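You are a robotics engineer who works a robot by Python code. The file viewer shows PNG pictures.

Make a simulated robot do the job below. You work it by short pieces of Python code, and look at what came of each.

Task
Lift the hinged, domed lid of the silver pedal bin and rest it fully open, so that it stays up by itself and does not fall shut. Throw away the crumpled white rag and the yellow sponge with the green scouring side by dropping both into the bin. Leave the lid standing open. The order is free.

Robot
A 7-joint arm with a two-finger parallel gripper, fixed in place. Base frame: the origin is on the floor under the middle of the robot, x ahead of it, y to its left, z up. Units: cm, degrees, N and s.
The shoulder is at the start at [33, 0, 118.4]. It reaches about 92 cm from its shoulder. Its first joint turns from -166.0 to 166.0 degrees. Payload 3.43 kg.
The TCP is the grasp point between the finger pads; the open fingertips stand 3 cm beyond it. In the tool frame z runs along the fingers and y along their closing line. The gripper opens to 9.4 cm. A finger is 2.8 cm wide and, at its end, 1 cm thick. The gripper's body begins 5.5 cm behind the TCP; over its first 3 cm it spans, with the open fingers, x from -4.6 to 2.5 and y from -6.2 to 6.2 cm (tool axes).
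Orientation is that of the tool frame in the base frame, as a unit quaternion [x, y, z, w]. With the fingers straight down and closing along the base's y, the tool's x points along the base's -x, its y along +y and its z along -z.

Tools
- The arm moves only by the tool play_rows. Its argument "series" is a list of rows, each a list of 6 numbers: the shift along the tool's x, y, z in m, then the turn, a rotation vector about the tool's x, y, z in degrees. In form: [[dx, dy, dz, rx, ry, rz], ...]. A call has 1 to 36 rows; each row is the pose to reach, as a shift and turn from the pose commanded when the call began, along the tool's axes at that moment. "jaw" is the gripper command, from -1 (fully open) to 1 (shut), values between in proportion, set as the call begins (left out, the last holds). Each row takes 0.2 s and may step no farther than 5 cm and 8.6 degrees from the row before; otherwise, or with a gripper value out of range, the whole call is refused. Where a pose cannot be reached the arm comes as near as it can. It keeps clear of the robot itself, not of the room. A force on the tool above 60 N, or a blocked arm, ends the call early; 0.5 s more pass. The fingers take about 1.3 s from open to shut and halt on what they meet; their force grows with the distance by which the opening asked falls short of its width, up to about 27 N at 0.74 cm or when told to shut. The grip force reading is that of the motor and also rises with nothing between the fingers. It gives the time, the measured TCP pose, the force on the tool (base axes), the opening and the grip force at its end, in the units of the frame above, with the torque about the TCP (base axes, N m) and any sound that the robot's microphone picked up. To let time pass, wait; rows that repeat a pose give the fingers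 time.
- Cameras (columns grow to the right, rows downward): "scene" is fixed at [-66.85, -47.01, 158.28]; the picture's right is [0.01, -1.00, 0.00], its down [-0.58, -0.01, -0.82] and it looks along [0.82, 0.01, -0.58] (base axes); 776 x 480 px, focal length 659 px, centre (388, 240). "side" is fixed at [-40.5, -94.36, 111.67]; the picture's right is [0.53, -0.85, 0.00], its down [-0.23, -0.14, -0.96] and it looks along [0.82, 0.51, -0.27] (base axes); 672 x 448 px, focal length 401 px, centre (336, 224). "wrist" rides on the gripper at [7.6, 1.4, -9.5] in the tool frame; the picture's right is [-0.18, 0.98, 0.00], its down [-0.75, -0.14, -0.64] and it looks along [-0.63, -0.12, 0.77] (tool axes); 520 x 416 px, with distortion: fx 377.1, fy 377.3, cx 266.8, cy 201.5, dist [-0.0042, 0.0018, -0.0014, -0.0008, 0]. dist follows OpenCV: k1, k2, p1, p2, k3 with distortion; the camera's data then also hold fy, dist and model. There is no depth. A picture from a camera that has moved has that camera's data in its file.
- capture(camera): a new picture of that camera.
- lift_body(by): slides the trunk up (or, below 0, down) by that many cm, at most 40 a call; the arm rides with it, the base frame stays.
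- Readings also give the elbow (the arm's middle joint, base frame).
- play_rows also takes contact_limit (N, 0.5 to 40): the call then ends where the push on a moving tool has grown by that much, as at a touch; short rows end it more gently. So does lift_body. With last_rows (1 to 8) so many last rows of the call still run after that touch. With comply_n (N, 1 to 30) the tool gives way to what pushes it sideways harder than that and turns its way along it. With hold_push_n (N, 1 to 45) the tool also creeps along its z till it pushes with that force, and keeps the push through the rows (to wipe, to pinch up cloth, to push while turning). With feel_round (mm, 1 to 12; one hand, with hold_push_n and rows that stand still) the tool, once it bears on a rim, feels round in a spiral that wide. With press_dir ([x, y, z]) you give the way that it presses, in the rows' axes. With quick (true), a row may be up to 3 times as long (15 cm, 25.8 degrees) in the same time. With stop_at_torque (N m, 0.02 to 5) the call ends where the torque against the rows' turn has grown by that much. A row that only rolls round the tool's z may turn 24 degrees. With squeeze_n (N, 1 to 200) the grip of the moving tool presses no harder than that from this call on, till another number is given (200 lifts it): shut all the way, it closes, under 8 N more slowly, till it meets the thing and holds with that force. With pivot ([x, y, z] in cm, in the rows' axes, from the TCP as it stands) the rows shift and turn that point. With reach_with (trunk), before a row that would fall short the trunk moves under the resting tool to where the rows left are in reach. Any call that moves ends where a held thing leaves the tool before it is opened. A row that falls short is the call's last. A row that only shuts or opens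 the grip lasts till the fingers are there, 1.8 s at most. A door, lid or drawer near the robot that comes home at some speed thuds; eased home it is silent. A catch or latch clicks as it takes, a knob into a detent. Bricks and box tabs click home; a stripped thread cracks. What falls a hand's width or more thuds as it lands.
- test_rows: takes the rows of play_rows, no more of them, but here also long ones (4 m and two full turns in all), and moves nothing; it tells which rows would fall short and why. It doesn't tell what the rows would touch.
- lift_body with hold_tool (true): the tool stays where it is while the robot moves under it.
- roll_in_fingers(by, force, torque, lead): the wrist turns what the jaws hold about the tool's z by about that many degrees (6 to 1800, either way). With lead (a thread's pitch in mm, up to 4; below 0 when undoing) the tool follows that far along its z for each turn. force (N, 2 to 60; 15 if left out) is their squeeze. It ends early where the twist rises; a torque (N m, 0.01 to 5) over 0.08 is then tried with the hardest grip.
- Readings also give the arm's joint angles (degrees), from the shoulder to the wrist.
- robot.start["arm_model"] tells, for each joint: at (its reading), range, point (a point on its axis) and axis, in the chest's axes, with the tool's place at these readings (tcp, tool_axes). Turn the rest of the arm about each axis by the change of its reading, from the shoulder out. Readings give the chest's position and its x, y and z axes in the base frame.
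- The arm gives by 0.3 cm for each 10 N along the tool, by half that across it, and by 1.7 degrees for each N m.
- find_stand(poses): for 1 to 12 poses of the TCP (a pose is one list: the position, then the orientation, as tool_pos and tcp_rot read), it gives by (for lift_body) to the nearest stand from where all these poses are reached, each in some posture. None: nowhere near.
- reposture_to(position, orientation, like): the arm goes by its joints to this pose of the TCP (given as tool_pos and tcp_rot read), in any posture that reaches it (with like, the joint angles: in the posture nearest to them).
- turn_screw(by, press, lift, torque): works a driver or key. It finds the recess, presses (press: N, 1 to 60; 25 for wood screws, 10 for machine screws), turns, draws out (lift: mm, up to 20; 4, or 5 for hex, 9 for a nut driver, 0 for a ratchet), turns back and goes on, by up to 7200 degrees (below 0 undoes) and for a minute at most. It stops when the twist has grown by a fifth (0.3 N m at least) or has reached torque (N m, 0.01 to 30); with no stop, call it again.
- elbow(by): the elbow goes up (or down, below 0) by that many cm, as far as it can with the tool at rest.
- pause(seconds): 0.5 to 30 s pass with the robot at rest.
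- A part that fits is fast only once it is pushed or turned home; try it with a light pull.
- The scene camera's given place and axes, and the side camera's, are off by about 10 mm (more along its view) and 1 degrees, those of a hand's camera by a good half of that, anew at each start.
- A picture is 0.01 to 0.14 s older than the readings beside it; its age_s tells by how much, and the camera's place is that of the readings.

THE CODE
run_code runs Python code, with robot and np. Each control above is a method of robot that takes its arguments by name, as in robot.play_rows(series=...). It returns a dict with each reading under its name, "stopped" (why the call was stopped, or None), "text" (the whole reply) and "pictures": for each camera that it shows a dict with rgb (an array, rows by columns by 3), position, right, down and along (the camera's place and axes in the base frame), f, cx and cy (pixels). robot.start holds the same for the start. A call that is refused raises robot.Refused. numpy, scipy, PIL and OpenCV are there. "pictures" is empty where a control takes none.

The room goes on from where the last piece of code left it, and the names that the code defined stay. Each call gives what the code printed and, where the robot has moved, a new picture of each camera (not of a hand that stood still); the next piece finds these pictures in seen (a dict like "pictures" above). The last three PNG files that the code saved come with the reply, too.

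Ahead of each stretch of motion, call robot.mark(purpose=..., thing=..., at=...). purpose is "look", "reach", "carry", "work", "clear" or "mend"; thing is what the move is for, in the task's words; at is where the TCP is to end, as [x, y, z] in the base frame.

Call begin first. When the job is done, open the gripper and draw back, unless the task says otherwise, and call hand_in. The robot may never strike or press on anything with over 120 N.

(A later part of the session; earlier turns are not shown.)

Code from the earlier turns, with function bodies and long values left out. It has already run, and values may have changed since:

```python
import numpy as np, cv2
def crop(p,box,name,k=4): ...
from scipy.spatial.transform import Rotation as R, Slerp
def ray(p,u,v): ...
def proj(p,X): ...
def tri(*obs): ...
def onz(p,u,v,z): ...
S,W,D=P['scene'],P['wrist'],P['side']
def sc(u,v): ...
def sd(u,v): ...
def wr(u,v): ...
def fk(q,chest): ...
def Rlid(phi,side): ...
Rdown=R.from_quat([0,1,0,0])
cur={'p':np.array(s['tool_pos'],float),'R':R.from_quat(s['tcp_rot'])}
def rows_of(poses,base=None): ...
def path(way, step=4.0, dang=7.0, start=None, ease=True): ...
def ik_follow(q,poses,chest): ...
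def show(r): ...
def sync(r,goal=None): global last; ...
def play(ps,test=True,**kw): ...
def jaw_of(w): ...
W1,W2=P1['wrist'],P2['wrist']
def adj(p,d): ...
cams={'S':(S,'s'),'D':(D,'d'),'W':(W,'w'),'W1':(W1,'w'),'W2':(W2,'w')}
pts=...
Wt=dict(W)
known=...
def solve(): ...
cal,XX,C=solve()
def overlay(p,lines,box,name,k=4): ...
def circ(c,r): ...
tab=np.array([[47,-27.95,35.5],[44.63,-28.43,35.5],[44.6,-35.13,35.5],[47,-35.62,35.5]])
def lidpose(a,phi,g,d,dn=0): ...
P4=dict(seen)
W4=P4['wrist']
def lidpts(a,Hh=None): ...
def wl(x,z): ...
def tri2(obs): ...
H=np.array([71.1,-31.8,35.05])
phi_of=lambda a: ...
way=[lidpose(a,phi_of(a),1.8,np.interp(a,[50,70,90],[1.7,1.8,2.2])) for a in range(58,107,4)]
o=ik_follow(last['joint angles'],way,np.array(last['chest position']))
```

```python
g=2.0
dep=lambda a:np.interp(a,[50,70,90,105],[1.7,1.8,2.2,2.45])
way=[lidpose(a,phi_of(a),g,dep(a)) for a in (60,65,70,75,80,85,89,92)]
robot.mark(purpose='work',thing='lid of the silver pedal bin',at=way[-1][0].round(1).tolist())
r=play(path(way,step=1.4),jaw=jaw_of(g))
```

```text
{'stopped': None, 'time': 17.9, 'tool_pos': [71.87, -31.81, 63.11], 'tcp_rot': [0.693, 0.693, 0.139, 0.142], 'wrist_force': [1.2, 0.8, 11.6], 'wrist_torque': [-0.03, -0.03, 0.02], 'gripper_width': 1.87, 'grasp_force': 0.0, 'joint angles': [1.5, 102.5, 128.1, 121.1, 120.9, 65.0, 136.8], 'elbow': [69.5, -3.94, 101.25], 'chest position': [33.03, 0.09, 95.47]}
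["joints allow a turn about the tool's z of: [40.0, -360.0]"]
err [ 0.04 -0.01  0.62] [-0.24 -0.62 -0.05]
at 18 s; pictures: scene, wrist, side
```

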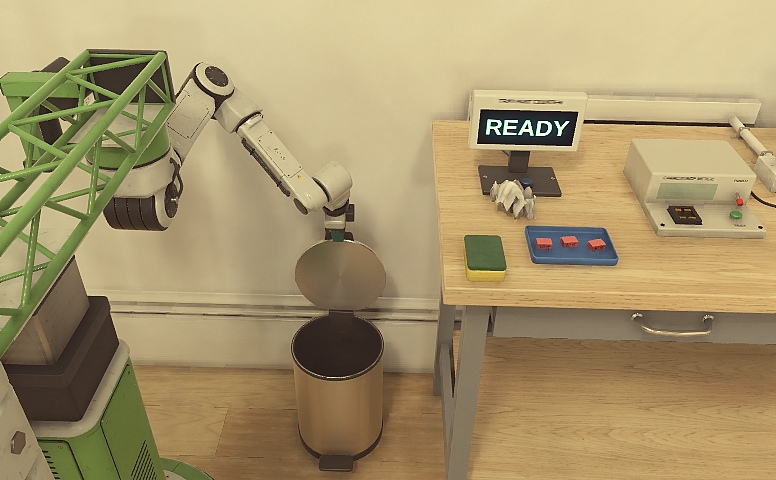

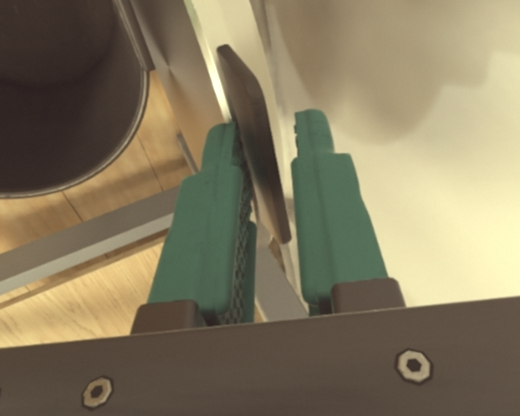

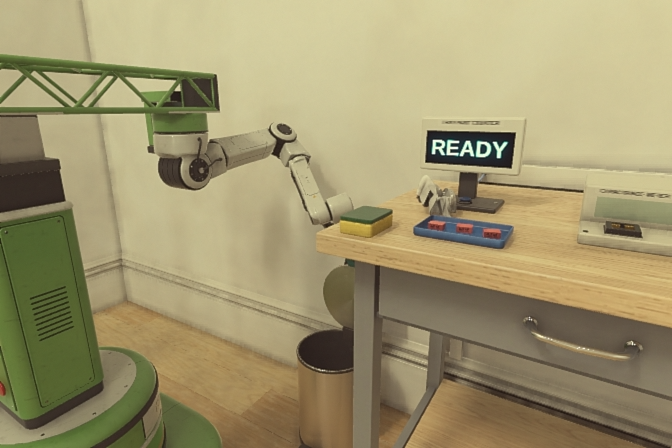

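```python
P5=dict(seen); pose5=(cur['p'],cur['R']); W5=P5['wrist']; cmd5=way[-1]
overlay(adj(W5,cal['w']),lidpts(92),(130,0,390,260),'a.png')
crop(W5,(150,20,350,260),'b.png',4)
overlay(adj(P5['scene'],cal['s']),lidpts(92)+[circ([58.9,-31.75,35],12.2)],(270,210,410,390),'c.png',6)
```

```text
at 18 s; pictures: a.png, b.png, c.png
```

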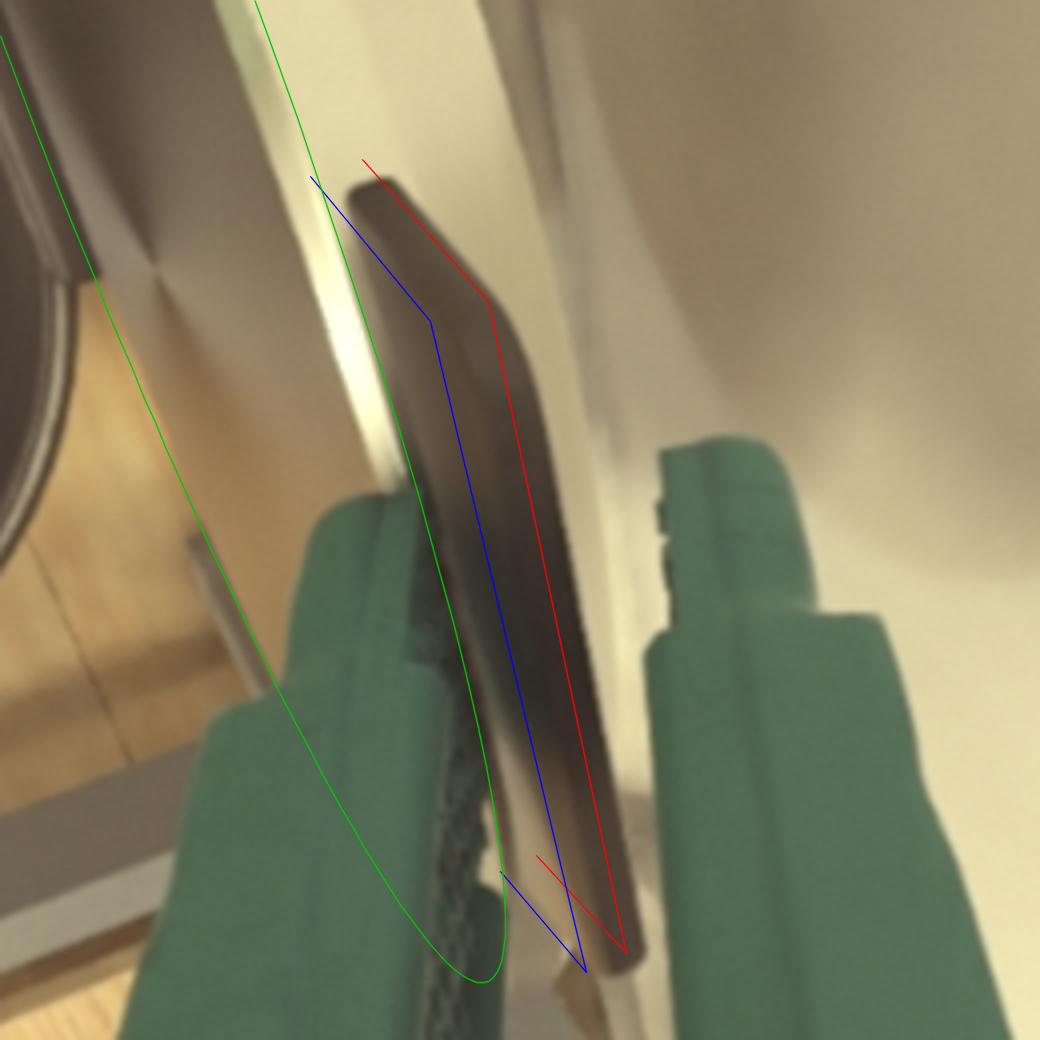

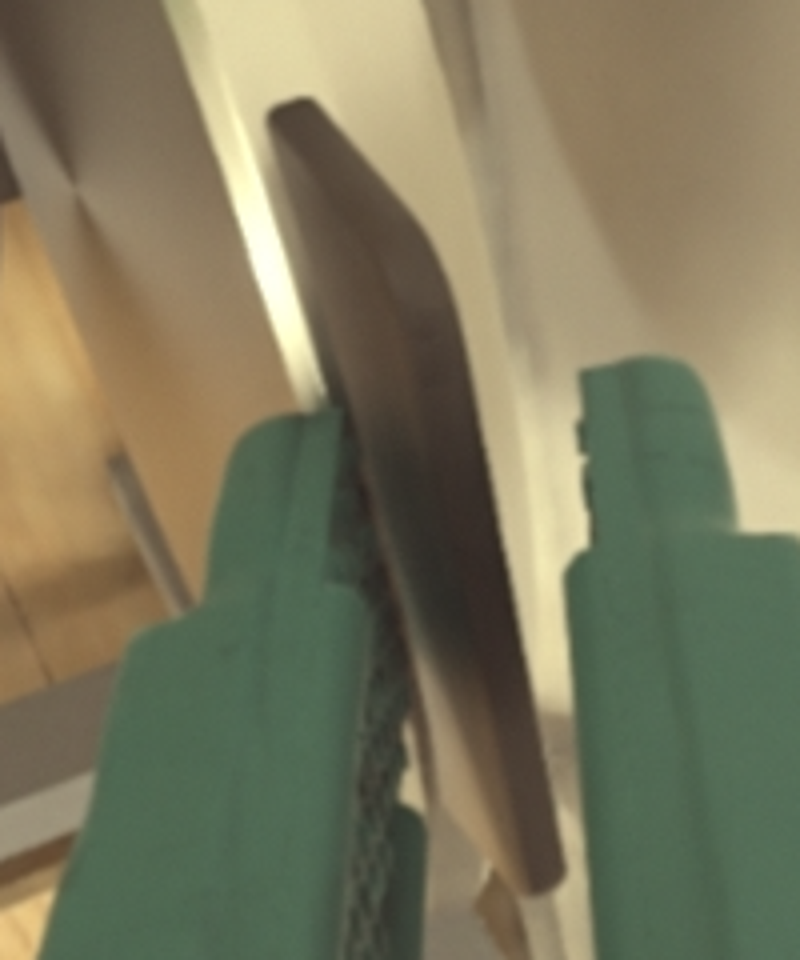

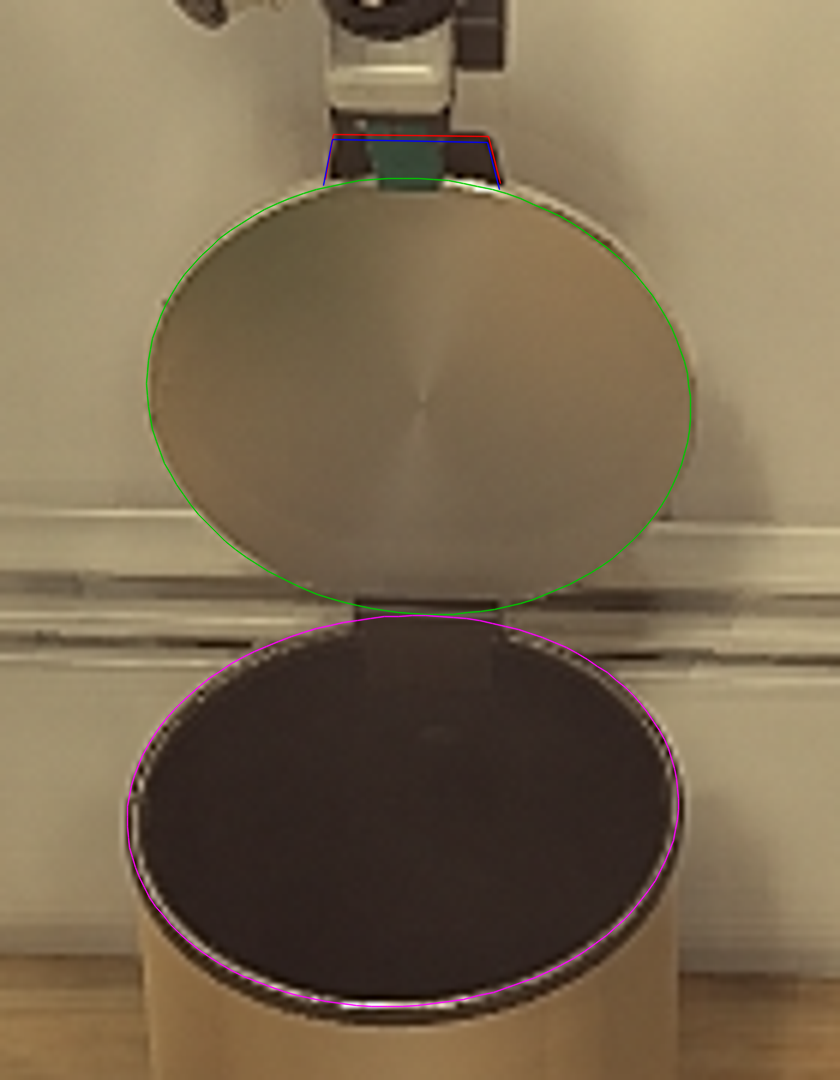

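```python
cur['p']=np.array([71.82,-31.8,62.7]); cur['R']=Slerp([0,1],R.concatenate([cmd5[1],pose5[1]]))(0.5)
g=1.5
phi_of=lambda a:np.interp(a,[92,96,100,105,110],[67.5,71,74,75,74])
ps=[lidpose(a,phi_of(a),g,d) for a,d in ((92.7,1.6),(93.4,1.4),(94.4,1.35),(95.4,1.35),(96.2,1.35),(96.7,1.35))]
robot.mark(purpose='work',thing='lid of the silver pedal bin',at=ps[-1][0].round(1).tolist())
r=play(ps,jaw=jaw_of(g))
crop(robot.capture(camera='wrist')['pictures']['wrist'],(150,20,350,260),'b.png',4)
```

```text
{'stopped': None, 'time': 19.6, 'tool_pos': [73.64, -31.68, 63.02], 'tcp_rot': [0.699, 0.698, 0.11, 0.109], 'wrist_force': [-5.4, -0.1, 0.6], 'wrist_torque': [0.01, 0.14, -0.09], 'gripper_width': 1.57, 'grasp_force': 1.8, 'joint angles': [0.3, 102.9, 126.5, 117.1, 113.2, 60.8, 144.9], 'elbow': [69.28, -3.3, 101.53], 'chest position': [33.03, 0.07, 95.46]}
["joints allow a turn about the tool's z of: [30.0, -360.0]"]
err [-0.25  0.12 -0.12] [ 0.09  0.66 -0.07]
at 20 s; pictures: scene, wrist, side, b.png
```

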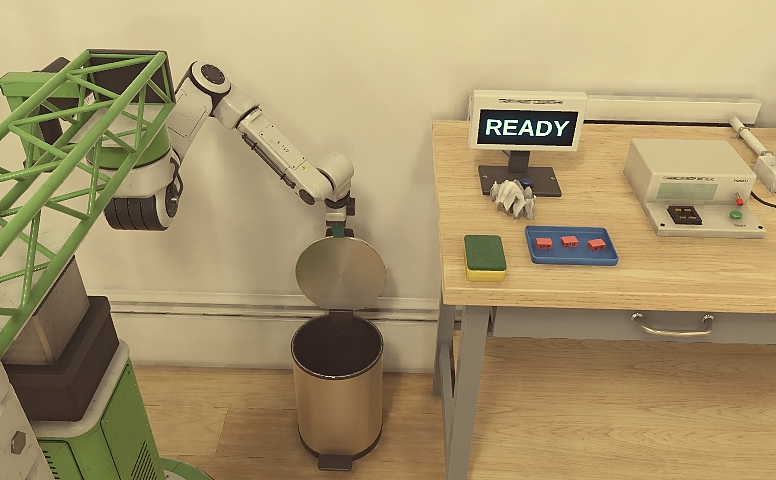

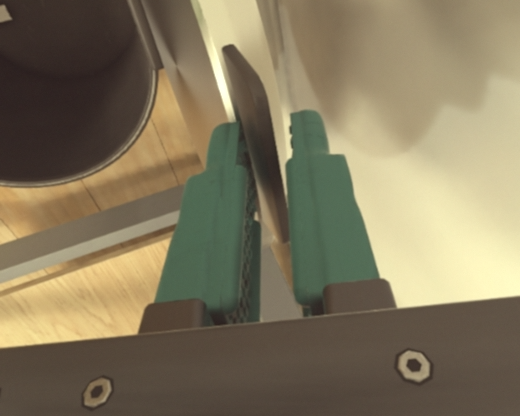

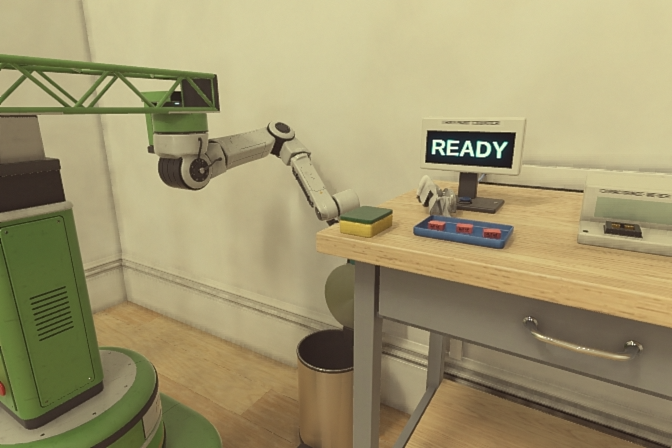

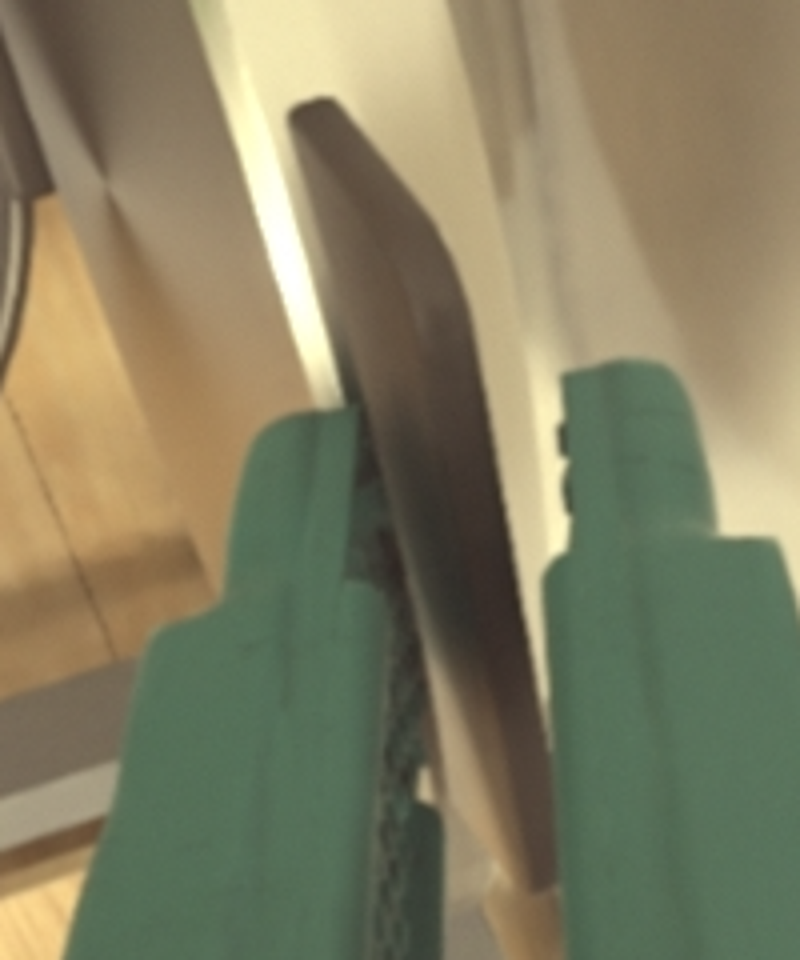

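```python
P6=dict(seen); pose6=(cur['p'],cur['R']); W6=P6['wrist']
def shift(a,b,box):
    f=lambda p:cv2.cvtColor(np.ascontiguousarray(p['rgb'][box[1]:box[3],box[0]:box[2]]),cv2.COLOR_RGB2GRAY).astype(np.float32)
    w=np.eye(2,3,dtype=np.float32); _,w=cv2.findTransformECC(f(a),f(b),w,cv2.MOTION_TRANSLATION,(3,100,1e-6),None,3); return w[:,2].round(2)
for n,PP in (('P5',P5),('P6',P6)):
    print(n,'rim',shift(P4['scene'],PP['scene'],(296,355,380,392)),'pedal',shift(S,PP['scene'],(305,440,375,478)),'side',shift(P4['side'],PP['side'],(294,345,350,380)))
overlay(adj(W6,cal['w']),lidpts(96)+[circ([58.9,-31.75,35],12.2)],(0,0,390,260),'a.png',3)
overlay(adj(W5,cal['w']),lidpts(92)+[circ([58.9,-31.75,35],12.2)],(0,0,390,260),'b.png',3)
```

```text
P5 rim [0.02 0.01] pedal [ 0.05 -0.13] side [-0.02 -0.04]
P6 rim [-0.46 -0.83] pedal [-0.52 -0.46] side [ 0.08 -0.7 ]
at 20 s; pictures: a.png, b.png
```

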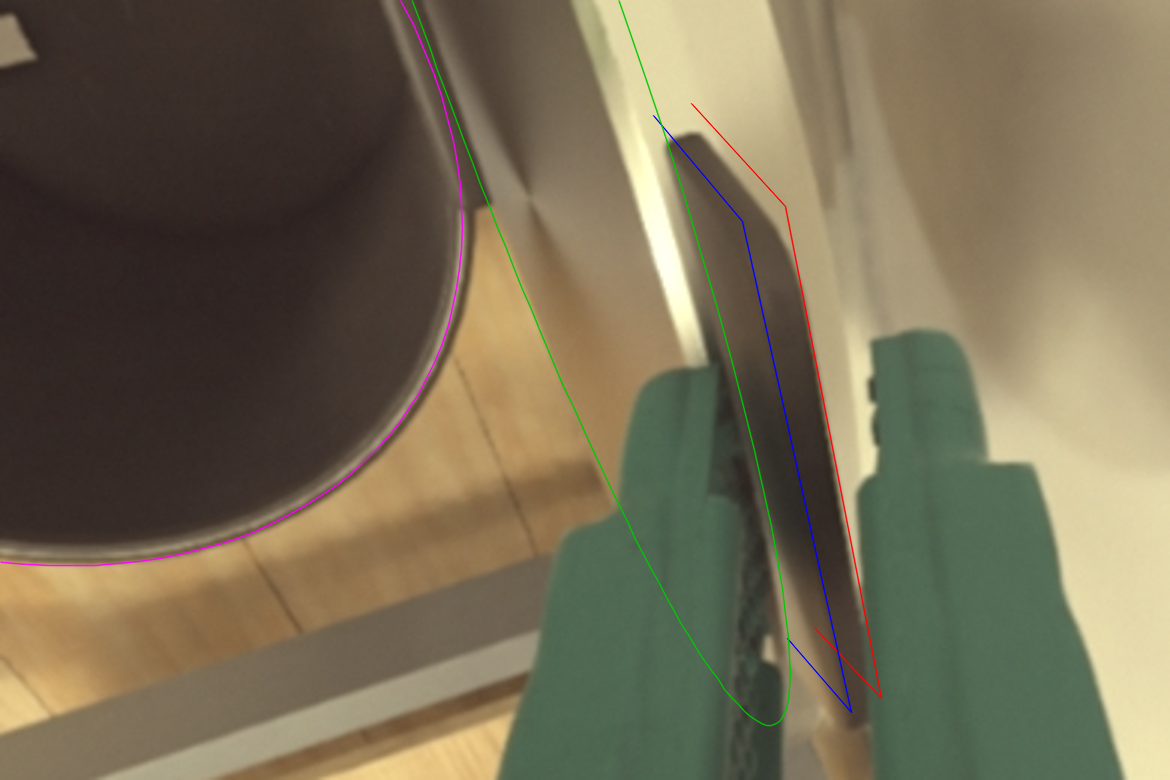

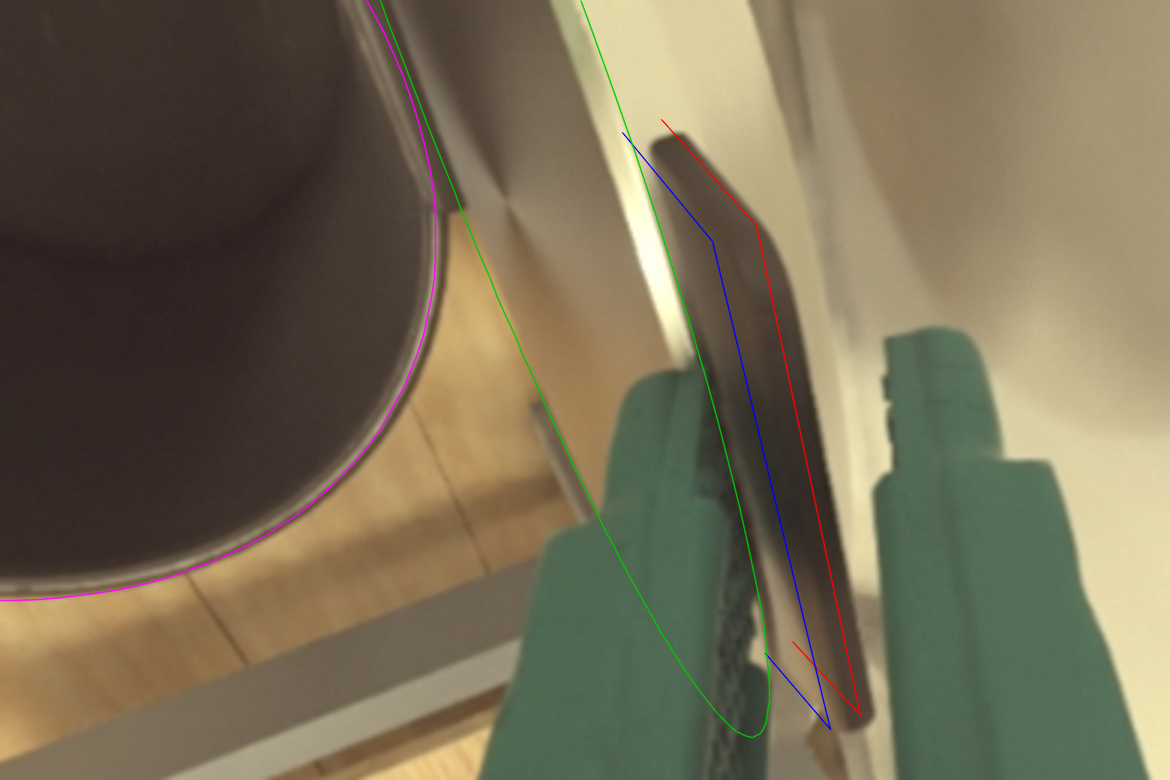

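```python
p0,R0=cur['p'].copy(),cur['R']
ps=[(p0+d,R0) for d in np.array([[-.25,0,.15],[-.5,0,.4],[-.7,0,.8],[-.9,0,1.5],[-1.2,0,2.5],[-1.5,0,3.6],[-1.7,0,4.4]])]
robot.mark(purpose='clear',thing='lid of the silver pedal bin',at=ps[-1][0].round(1).tolist())
r=play(ps,jaw=-1)
```

```text
{'stopped': None, 'time': 21.5, 'tool_pos': [72.11, -31.78, 67.44], 'tcp_rot': [0.697, 0.699, 0.113, 0.112], 'wrist_force': [0.4, -0.1, 0.6], 'wrist_torque': [0.02, -0.03, -0.05], 'gripper_width': 9.35, 'grasp_force': 0.0, 'joint angles': [-0.7, 108.0, 122.6, 122.1, 109.2, 63.0, 143.6], 'elbow': [68.73, -2.77, 105.06], 'chest position': [33.05, 0.08, 95.46]}
["joints allow a turn about the tool's z of: [30.0, -340.0]"]
err [ 0.17 -0.1   0.02] [-0.04 -0.49  0.24]
at 21 s; pictures: scene, wrist, side
```

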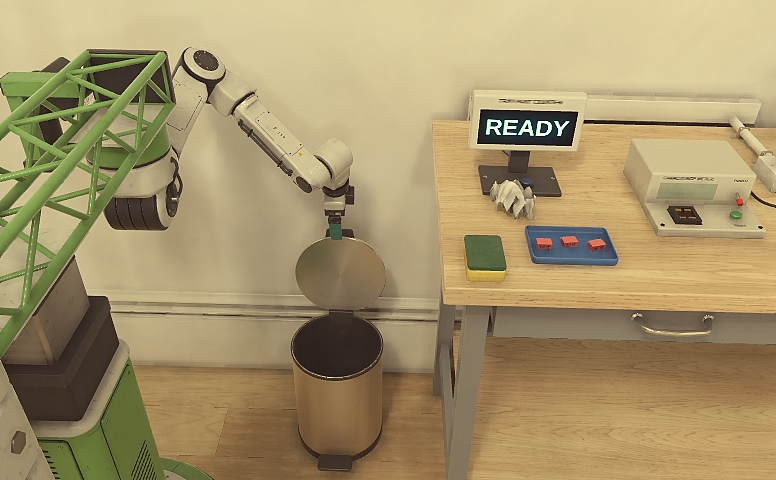

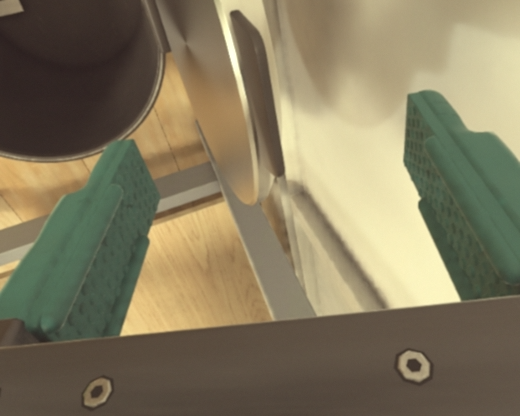

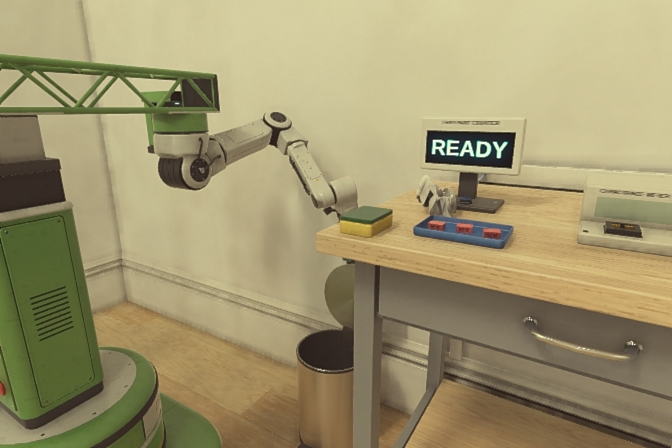

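```python
P7=dict(seen); W7=P7['wrist']
print('rim',shift(P4['scene'],P7['scene'],(296,355,380,392)),'pedal',shift(S,P7['scene'],(305,440,375,478)),'side',shift(P4['side'],P7['side'],(294,345,350,380)))
print('lid vs P6',shift(P6['scene'],P7['scene'],(352,238,392,300)),'vs P5',shift(P5['scene'],P7['scene'],(352,238,392,300)))
overlay(adj(W7,cal['w']),lidpts(95)+[circ([58.9,-31.75,35],12.2)],(0,0,390,260),'a.png',3)
def Rt(tilt,yaw=0,pitch=0): return R.from_euler('x',-tilt,degrees=True)*R.from_euler('y',-pitch,degrees=True)*R.from_euler('z',yaw,degrees=True)*Rdown
def mix(a,b,t): return Slerp([0,1],R.concatenate([a,b]))(t)
for by in (13,17,20):
    b={'p':cur['p']+[0,0,by],'R':cur['R']}
    way=[([54,-38,100],mix(cur['R'],Rdown,.45)),([36,-49,105],mix(cur['R'],Rdown,.85)),([23.05,-61.85,101],Rdown)]
    ps=path(way,start=(b['p'],b['R']))
    more=[(np.array(p,float),q) for p,q in [([23,-61.85,93.6],Rdown),([23,-61,100],Rdown),([38,-44,99],Rdown),([50,-35,80],Rdown),([55,-32,60],Rdown),([57,-32,39],Rdown)]]
    o=ik_follow(last['joint angles'],ps+more,np.array(last['chest position'])+[0,0,by])
    print(by,robot.test_rows(series=rows_of(ps+more,b))['text'])
    for (q,e,pt),(p,_) in list(zip(o,ps+more))[::-3][::-1]: print('  ',p.round(),q.round(),round(e,2),pt[3].round(),pt[5].round())
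```

```text
rim [-0.51 -0.14] pedal [-0.57 -0.24] side [-0.19 -0.3 ]
lid vs P6 [-0.4  -0.26] vs P5 [ 3.05 -0.41]
13 every row is in reach
   [ 70. -32.  84.] [ -1. 111. 118. 125. 103.  65. 139.] 0.0 [ 68.  -3. 120.] [ 64. -32. 103.]
   [ 63. -34.  93.] [  2. 120. 105. 128.  84.  71. 123.] 0.0 [ 65.  -4. 126.] [ 58. -35. 113.]
   [ 55. -38. 100.] [  8. 124.  93. 126.  68.  79. 101.] 0.0 [ 63.  -8. 129.] [ 51. -39. 120.]
   [ 46. -42. 103.] [ 21. 124.  88. 119.  60.  83.  75.] 0.0 [ 60. -14. 129.] [ 43. -44. 124.]
   [ 36. -49. 105.] [ 38. 124.  91. 107.  57.  83.  52.] 0.0 [ 55. -22. 129.] [ 35. -50. 125.]
   [ 28. -56. 103.] [ 57. 119.  98.  90.  60.  84.  42.] 0.0 [ 48. -29. 126.] [ 28. -57. 124.]
   [ 23. -62. 101.] [ 69. 114. 102.  75.  64.  85.  40.] 0.0 [ 42. -33. 123.] [ 23. -62. 121.]
   [ 38. -44.  99.] [ 28. 121.  91. 123.  64.  73.  33.] 0.02 [ 59. -18. 127.] [ 38. -44. 120.]
   [ 57. -32.  39.] [ 19.  59. 144.  77. 124.  38.  51.] 0.02 [ 61. -12.  87.] [ 57. -32.  60.]
17 every row is in reach
   [ 71. -32.  85.] [ -0. 109. 121. 123. 107.  64. 142.] 0.0 [ 69.  -3. 123.] [ 65. -32. 105.]
   [ 64. -34.  93.] [  2. 116. 110. 129.  91.  70. 123.] 0.0 [ 67.  -5. 128.] [ 59. -35. 113.]
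   [ 55. -37.  99.] [ 10. 123.  99. 128.  74.  74. 100.] 0.0 [ 64.  -9. 132.] [ 52. -39. 119.]
   [ 46. -42. 103.] [ 22. 124.  94. 122.  64.  77.  75.] 0.0 [ 60. -15. 133.] [ 44. -44. 123.]
   [ 36. -49. 105.] [ 38. 124.  96. 110.  59.  77.  52.] 0.0 [ 55. -22. 133.] [ 35. -49. 125.]
   [ 28. -56. 104.] [ 57. 118. 103.  93.  61.  79.  42.] 0.0 [ 48. -30. 129.] [ 28. -57. 124.]
   [ 23. -62. 101.] [ 69. 112. 106.  78.  64.  80.  39.] 0.0 [ 42. -34. 126.] [ 23. -62. 121.]
   [ 38. -44.  99.] [ 30. 122.  99. 125.  67.  66.  32.] 0.02 [ 59. -19. 132.] [ 38. -44. 120.]
   [ 57. -32.  39.] [ 25.  55. 146.  66. 118.  31.  54.] 0.04 [ 58. -14.  89.] [ 57. -32.  60.]
20 every row is in reach
   [ 71. -32.  88.] [ -0. 109. 121. 123. 107.  64. 141.] 0.0 [ 69.  -3. 126.] [ 65. -32. 108.]
   [ 64. -34.  95.] [  3. 115. 111. 129.  93.  70. 120.] 0.0 [ 67.  -5. 130.] [ 58. -35. 114.]
   [ 55. -38. 100.] [ 12. 119. 102. 129.  78.  74.  96.] 0.0 [ 64. -10. 133.] [ 51. -39. 120.]
   [ 45. -43. 103.] [ 24. 122.  98. 123.  67.  74.  72.] 0.0 [ 60. -16. 135.] [ 43. -44. 124.]
   [ 36. -49. 105.] [ 40. 122. 100. 112.  62.  74.  50.] 0.0 [ 55. -23. 135.] [ 35. -50. 125.]
   [ 28. -56. 103.] [ 57. 117. 105.  95.  64.  76.  40.] 0.0 [ 48. -30. 131.] [ 27. -57. 124.]
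   [ 23. -62. 101.] [ 69. 110. 108.  79.  66.  77.  38.] 0.0 [ 42. -34. 127.] [ 23. -62. 122.]
   [ 38. -44.  99.] [ 32. 120. 104. 126.  71.  63.  31.] 0.02 [ 59. -20. 134.] [ 38. -44. 120.]
   [ 57. -32.  39.] [ 29.  50. 145.  55. 111.  28.  61.] 0.07 [ 55. -15.  89.] [ 57. -32.  60.]
at 21 s; pictures: scene, wrist, side, a.png
```

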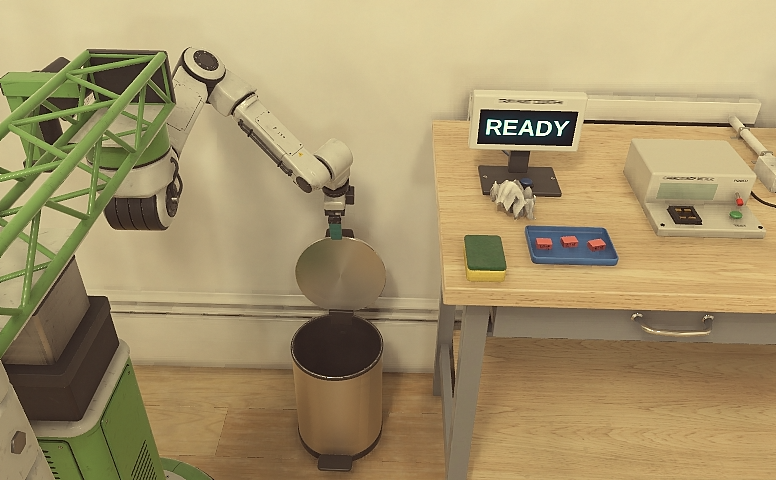

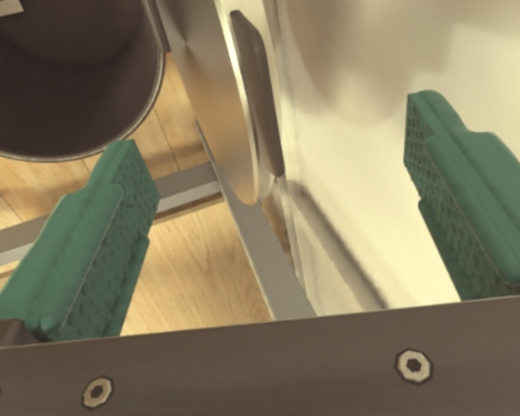

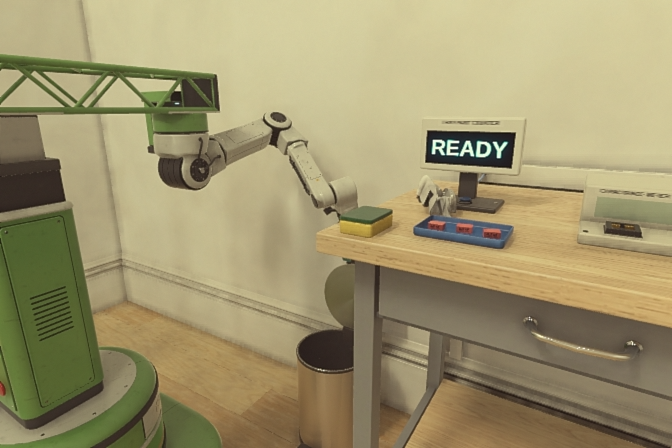

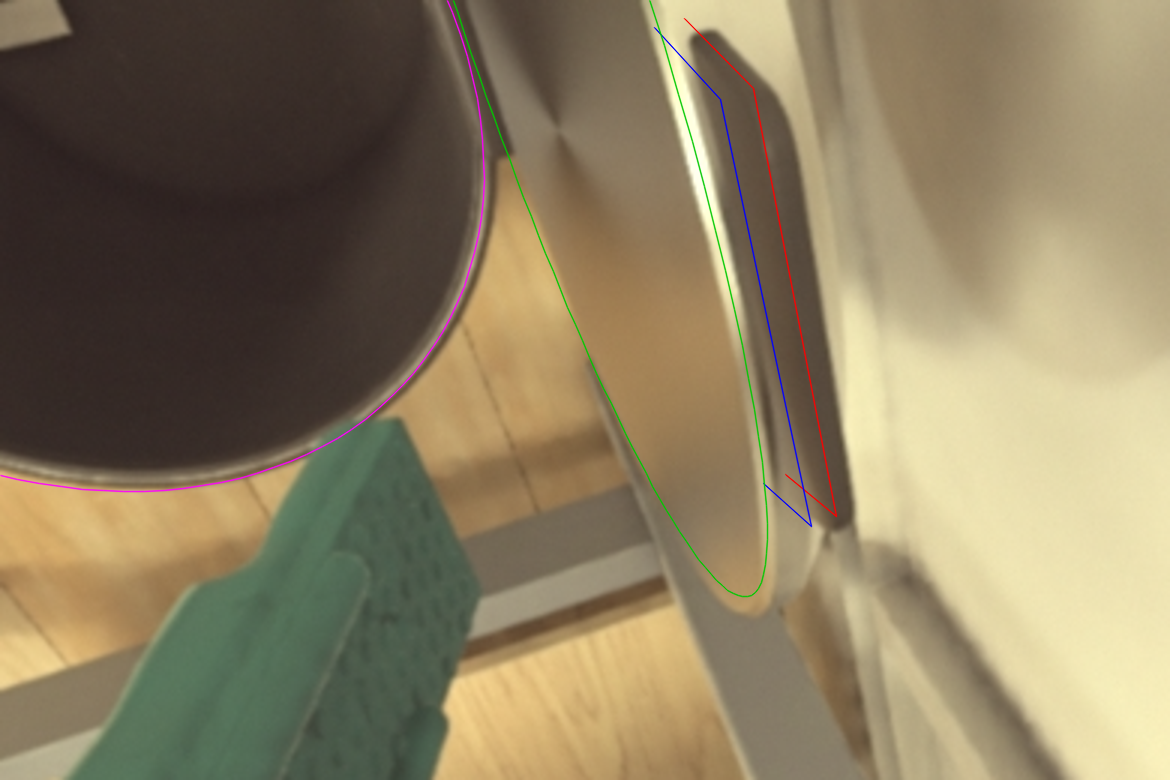

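```python
robot.mark(purpose='reach',thing='yellow sponge with the green scouring side',at=[23.05,-61.85,93.7])
r=robot.lift_body(by=17); show(r); sync(r)
W8=robot.capture(camera='wrist')['pictures']['wrist']
way=[([55,-38.5,97],mix(cur['R'],Rdown,.45)),([37,-50,102],mix(cur['R'],Rdown,.85)),([23.05,-61.85,100.5],Rdown)]
r=play(path(way))
```

```text
{'stopped': None, 'time': 24.2, 'tool_pos': [71.92, -31.91, 84.39], 'tcp_rot': [0.697, 0.699, 0.113, 0.112], 'wrist_force': [-0.2, -0.5, 0.7], 'wrist_torque': [0.0, -0.03, 0.01], 'gripper_width': 9.35, 'grasp_force': 0.0, 'joint angles': [-0.7, 107.5, 122.5, 122.0, 109.5, 63.3, 143.6], 'elbow': [69.0, -2.74, 121.72], 'chest position': [32.95, 0.0, 112.72]}
{'stopped': None, 'time': 28.4, 'tool_pos': [22.97, -61.72, 100.59], 'tcp_rot': [0.001, 1.0, 0.003, 0.0], 'wrist_force': [-0.4, 0.7, -0.2], 'wrist_torque': [0.0, -0.01, -0.02], 'gripper_width': 9.35, 'grasp_force': 0.0, 'joint angles': [66.4, 104.2, 94.7, 79.1, 75.0, 88.3, 35.5], 'elbow': [44.27, -34.41, 121.14], 'chest position': [33.08, -0.09, 112.4]}
["joints allow a turn about the tool's z of: [130.0, -210.0]"]
err [-0.08  0.13  0.09] [ 0.34 -0.   -0.11]
at 28 s; pictures: scene, wrist, side
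```

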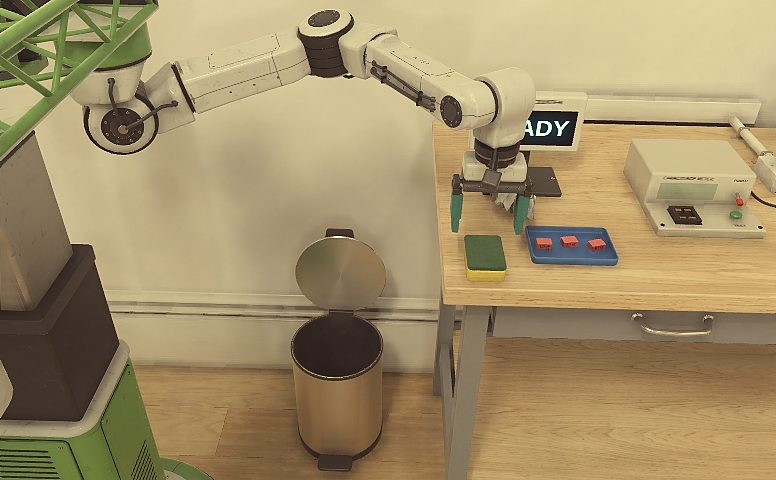

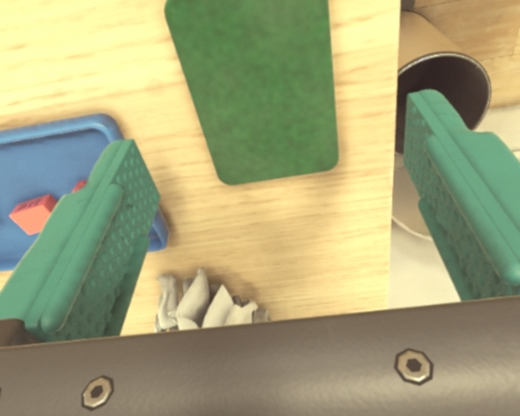

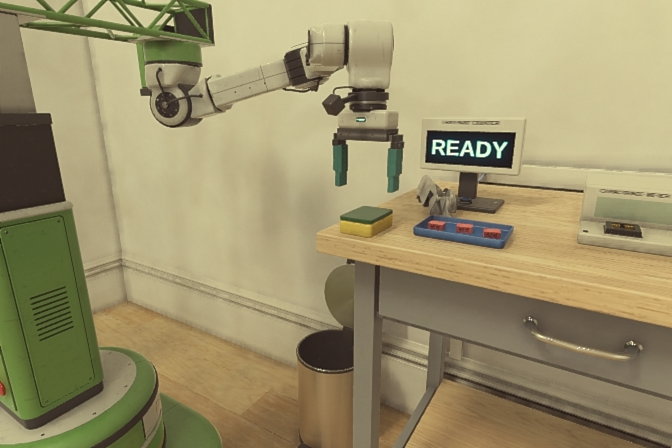

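```python
P9=dict(seen); W9=P9['wrist']; pose9=(cur['p'],cur['R'])
w9=adj(W9,cal['w'])
print(proj(w9,[XX[k] for k in ('spBL','spBR','spFR','spFL')]).round(1))
print([onz(w9,*uv,93.05) for uv in ((339.5,168),(221,186),(161,-2))])
cams['W9']=(W9,'w'); pts['spBL']['W9']=(339.5,168); pts['spBR']['W9']=(221,186)
known+= [('S',pose9[0]+pose9[1].apply([1.0,5.2,3]),(454.5,232)),('S',pose9[0]+pose9[1].apply([1.0,-5.2,3]),(518.5,234)),('D',pose9[0]+pose9[1].apply([0,5.2,3]),(341,185)),('D',pose9[0]+pose9[1].apply([0,-5.2,3]),(392.5,191))]
cal,XX,C=solve()
crop(W9,(120,230,300,350),'a.png',5)
```

```text
[[339.2 165.7]
 [224.2 184.6]
 [162.7  -6.8]
 [326.8 -33.2]]
[array([ 27.82, -58.74,  93.05]), array([ 27.83, -65.2 ,  93.05]), array([ 18.44, -65.13,  93.05])]
cost 19.42865533822383 {'s': array([-0.43, -0.85, -1.55, -0.4 , -0.02, -0.96]), 'd': array([ 0.23,  0.35,  0.74, -0.45,  0.23,  0.22]), 'w': array([-0.25, -0.27,  0.81, -0.34,  0.39, -0.29])} [-0.02  0.1  -0.02]
A [ 44.7  -28.46  35.33] [0.33 0.16 0.28]
B [ 44.65 -35.16  35.28] [0.28 0.2  0.26]
C [ 47.02 -35.66  35.5 ] [0.28 0.19 0.24]
F [65.41  3.42  0.  ] [0.43 0.36 0.1 ]
apex [ 59.07 -31.83  38.87] [0.73 0.24 0.96]
h+ [ 71.51 -28.3   35.3 ] [0.88 0.32 1.06]
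h- [ 71.35 -35.27  35.57] [0.87 0.27 1.06]
spBL [ 27.64 -58.75  93.21] [0.15 0.11 0.18]
spFL [ 18.59 -58.7   92.94] [0.42 0.19 0.29]
spFR [ 18.31 -65.03  93.12] [0.38 0.17 0.26]
spBR [ 27.69 -65.07  93.2 ] [0.26 0.13 0.24]
spbot [ 18.49 -65.06  90.14] [0.4  0.17 0.28]
btn [ 48.31 -72.87  92.26] [0.3  0.22 0.24]
screw [ 51.49 -78.89  91.32] [0.33 0.25 0.26]
monTL [ 52.43 -60.88 109.21] [0.69 0.24 0.27]
at 28 s; pictures: a.png
```

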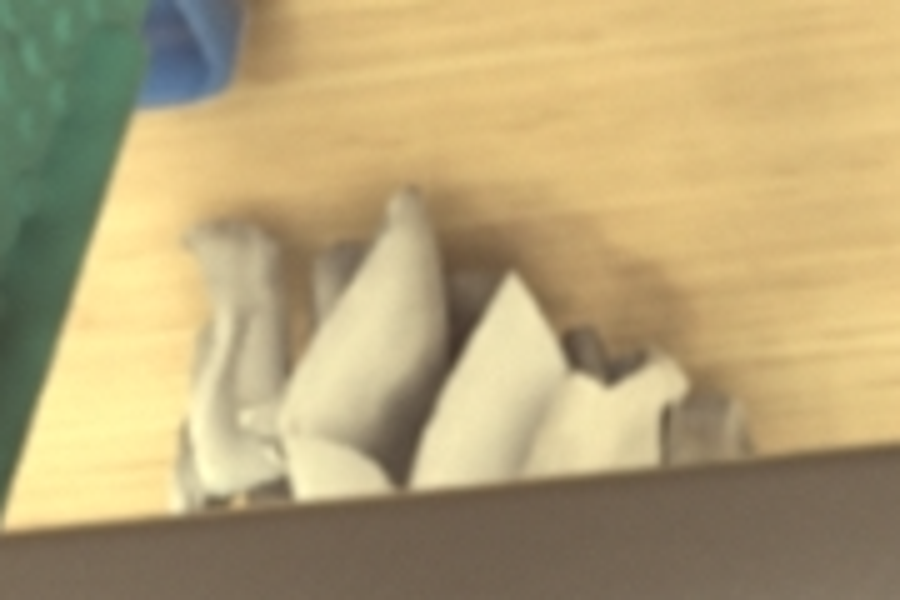

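```python
robot.mark(purpose='reach',thing='yellow sponge with the green scouring side',at=[23.1,-61.9,93.8])
r=play(path([([23.1,-61.9,93.8],Rdown)],step=2.2))
W10=robot.capture(camera='wrist')['pictures']['wrist']
r=robot.play_rows(series=[[0]*6],jaw=1,squeeze_n=10); show(r); sync(r)
```

```text
{'stopped': None, 'time': 30.0, 'tool_pos': [23.33, -61.98, 93.8], 'tcp_rot': [0.002, 1.0, -0.001, 0.0], 'wrist_force': [-0.5, -0.2, 0.5], 'wrist_torque': [-0.03, 0.02, -0.01], 'gripper_width': 9.35, 'grasp_force': 0.2, 'joint angles': [66.0, 99.0, 98.7, 81.1, 79.9, 82.8, 34.4], 'elbow': [44.49, -35.14, 117.72], 'chest position': [33.08, -0.1, 112.4]}
["joints allow a turn about the tool's z of: [130.0, -220.0]"]
err [ 0.23 -0.08  0.  ] [-0.11  0.   -0.23]
{'stopped': None, 'time': 34.3, 'tool_pos': [23.33, -61.97, 93.81], 'tcp_rot': [0.002, 1.0, -0.001, -0.001], 'wrist_force': [0.3, -0.4, 1.1], 'wrist_torque': [-0.05, -0.03, 0.01], 'gripper_width': 5.18, 'grasp_force': 6.6, 'joint angles': [66.0, 98.9, 98.6, 81.1, 79.8, 82.8, 34.5], 'elbow': [44.36, -34.96, 117.64], 'chest position': [33.08, -0.1, 112.4]}
['mean force: [-0.09, 0.19, 0.32]', "joints allow a turn about the tool's z of: [130.0, -220.0]"]
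at 34 s; pictures: scene, wrist, side
```

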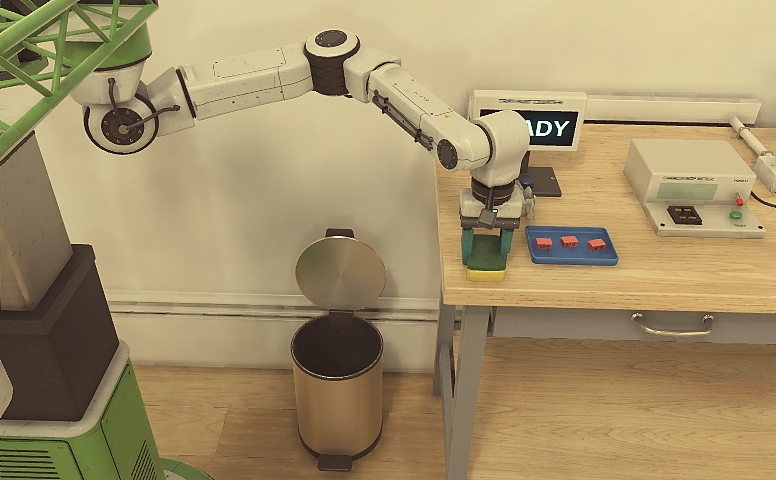

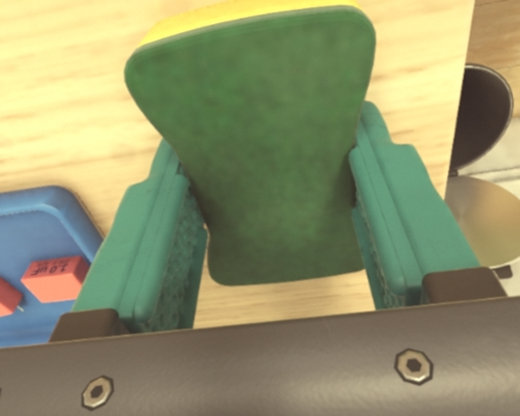

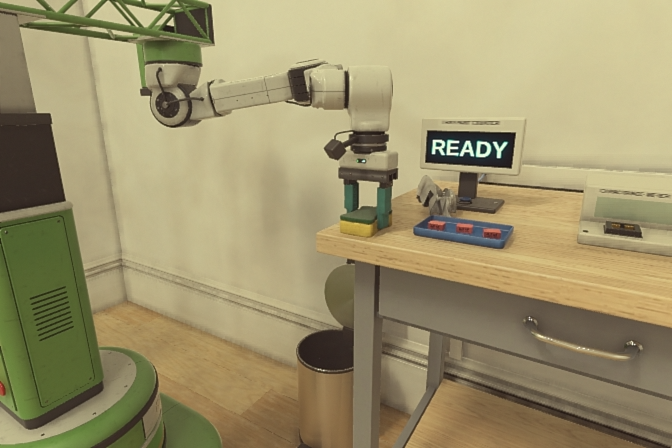

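```python
drop=[57.8,-31.7,38.0]
robot.mark(purpose='carry',thing='yellow sponge with the green scouring side',at=drop)
way=[([23.6,-61.2,97.5],Rdown),([28,-54,99.5],Rdown),([36,-43.5,96],Rdown),([47,-35.5,78],Rdown),([55,-32,57],Rdown),(drop,Rdown)]
ps=path(way); print(len(ps))
r=play(ps)
```

```text
25
{'stopped': None, 'time': 39.9, 'tool_pos': [57.41, -31.56, 37.79], 'tcp_rot': [-0.001, 1.0, 0.002, -0.001], 'wrist_force': [0.4, 0.1, 1.1], 'wrist_torque': [0.02, 0.02, 0.0], 'gripper_width': 4.39, 'grasp_force': 7.5, 'joint angles': [14.2, 43.4, 128.2, 60.8, 128.1, 43.7, 71.1], 'elbow': [55.26, -8.96, 83.65], 'chest position': [33.09, -0.09, 112.36]}
["joints allow a turn about the tool's z of: [110.0, -270.0]"]
err [-0.39  0.14 -0.21] [0.23 0.11 0.11]
at 40 s; pictures: scene, wrist, side
```

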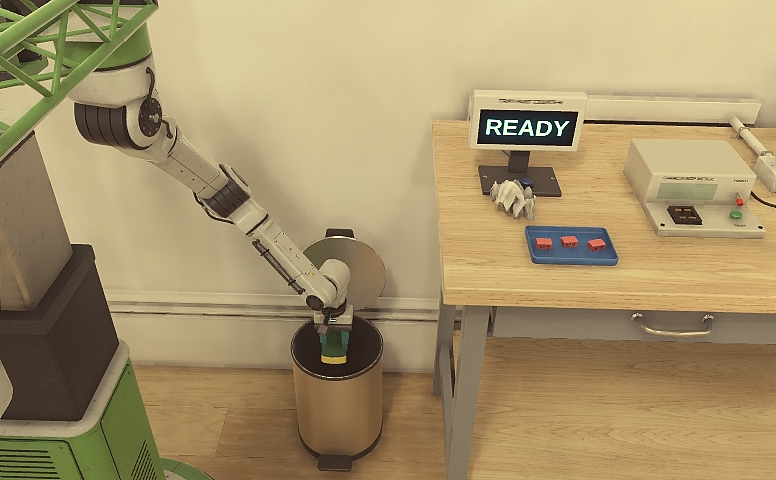

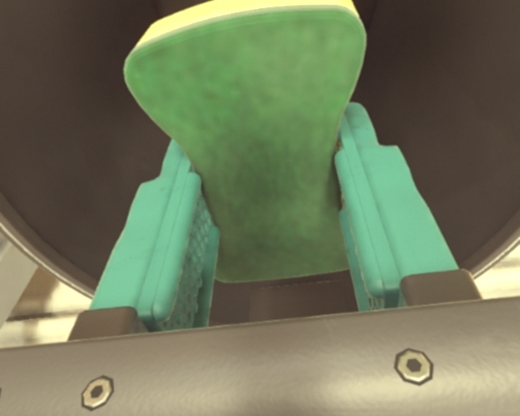

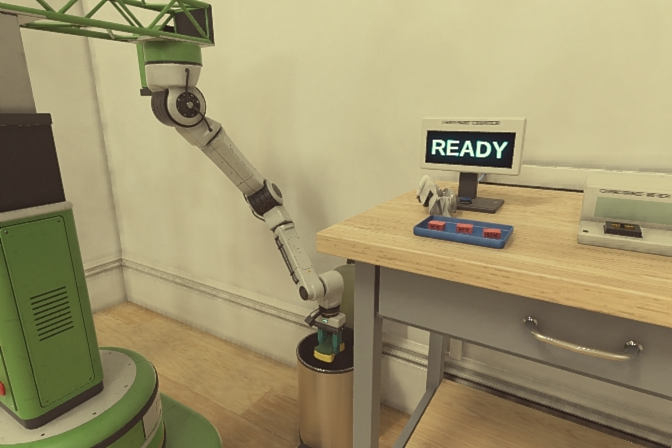

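```python
robot.mark(purpose='clear',thing='yellow sponge with the green scouring side',at=cur['p'].tolist())
r=robot.play_rows(series=[[0]*6],jaw=-1); show(r); sync(r)
cs,cd,cw,c9=C['S'],C['D'],C['W'],C['W9']
def sc(u,v): return (cs,440+u/5-.4,160+v/5-.4)
def sd(u,v): return (cd,320+u/5-.4,160+v/5-.4)
def wr(u,v): return (cw,u/4-.4,v/4-.4)
def w9_(u,v): return (c9,120+u/5-.4,230+v/5-.4)
print('tip',tri(sc(335,255),sd(514,222),w9_(513,270),wr(72,604)))
print('tip2',tri(sc(378,295),w9_(407,187)))
print('tip3',tri(sc(477,295),w9_(188,238)))
print('notch',tri(sc(381,180),sd(553,150)),'top',tri(sc(352,108),sd(530,76)))
print('left',tri(sc(250,170),wr(298,750)))
print('base',tri(sc(607,168),sd(877,252)),onz(*sc(215,160),91.3),'tray BL',tri(sc(426,328),sd(560,277)))
crop(S,(480,165,550,230),'a.png',12)
crop(D,(405,165,475,225),'b.png',12)
crop(W,(0,135,100,245),'c.png',8)
```

```text
{'stopped': None, 'time': 41.2, 'tool_pos': [57.57, -31.43, 37.85], 'tcp_rot': [-0.001, 1.0, -0.002, 0.0], 'wrist_force': [0.9, 0.5, -0.6], 'wrist_torque': [0.01, -0.01, 0.0], 'gripper_width': 9.38, 'grasp_force': 0.2, 'joint angles': [13.7, 43.4, 128.4, 61.3, 128.7, 43.4, 70.7], 'elbow': [55.18, -8.45, 83.83], 'chest position': [33.09, -0.08, 112.36]}
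['mean force: [-0.15, -0.18, -0.2]', "joints allow a turn about the tool's z of: [110.0, -270.0]", 'heard: thud']
tip (array([ 36.78, -67.46,  92.49]), [0.04, 0.11, 0.05, 0.12])
tip2 (array([ 36.88, -69.32,  90.63]), [0.01, 0.01])
tip3 (array([ 38.03, -73.36,  90.05]), [0.08, 0.08])
notch (array([ 37.1 , -68.84,  95.61]), [0.02, 0.02]) top (array([ 37.62, -67.51,  98.39]), [0.05, 0.05])
left (array([ 42.94, -64.7 ,  91.99]), [0.37, 0.37])
base (array([ 46.37, -79.81,  90.8 ]), [0.09, 0.09]) [ 45.32 -63.87  91.3 ] tray BL (array([ 33.64, -70.57,  91.38]), [0.03, 0.03])
at 41 s; pictures: scene, wrist, side, a.png, b.png, c.png
```

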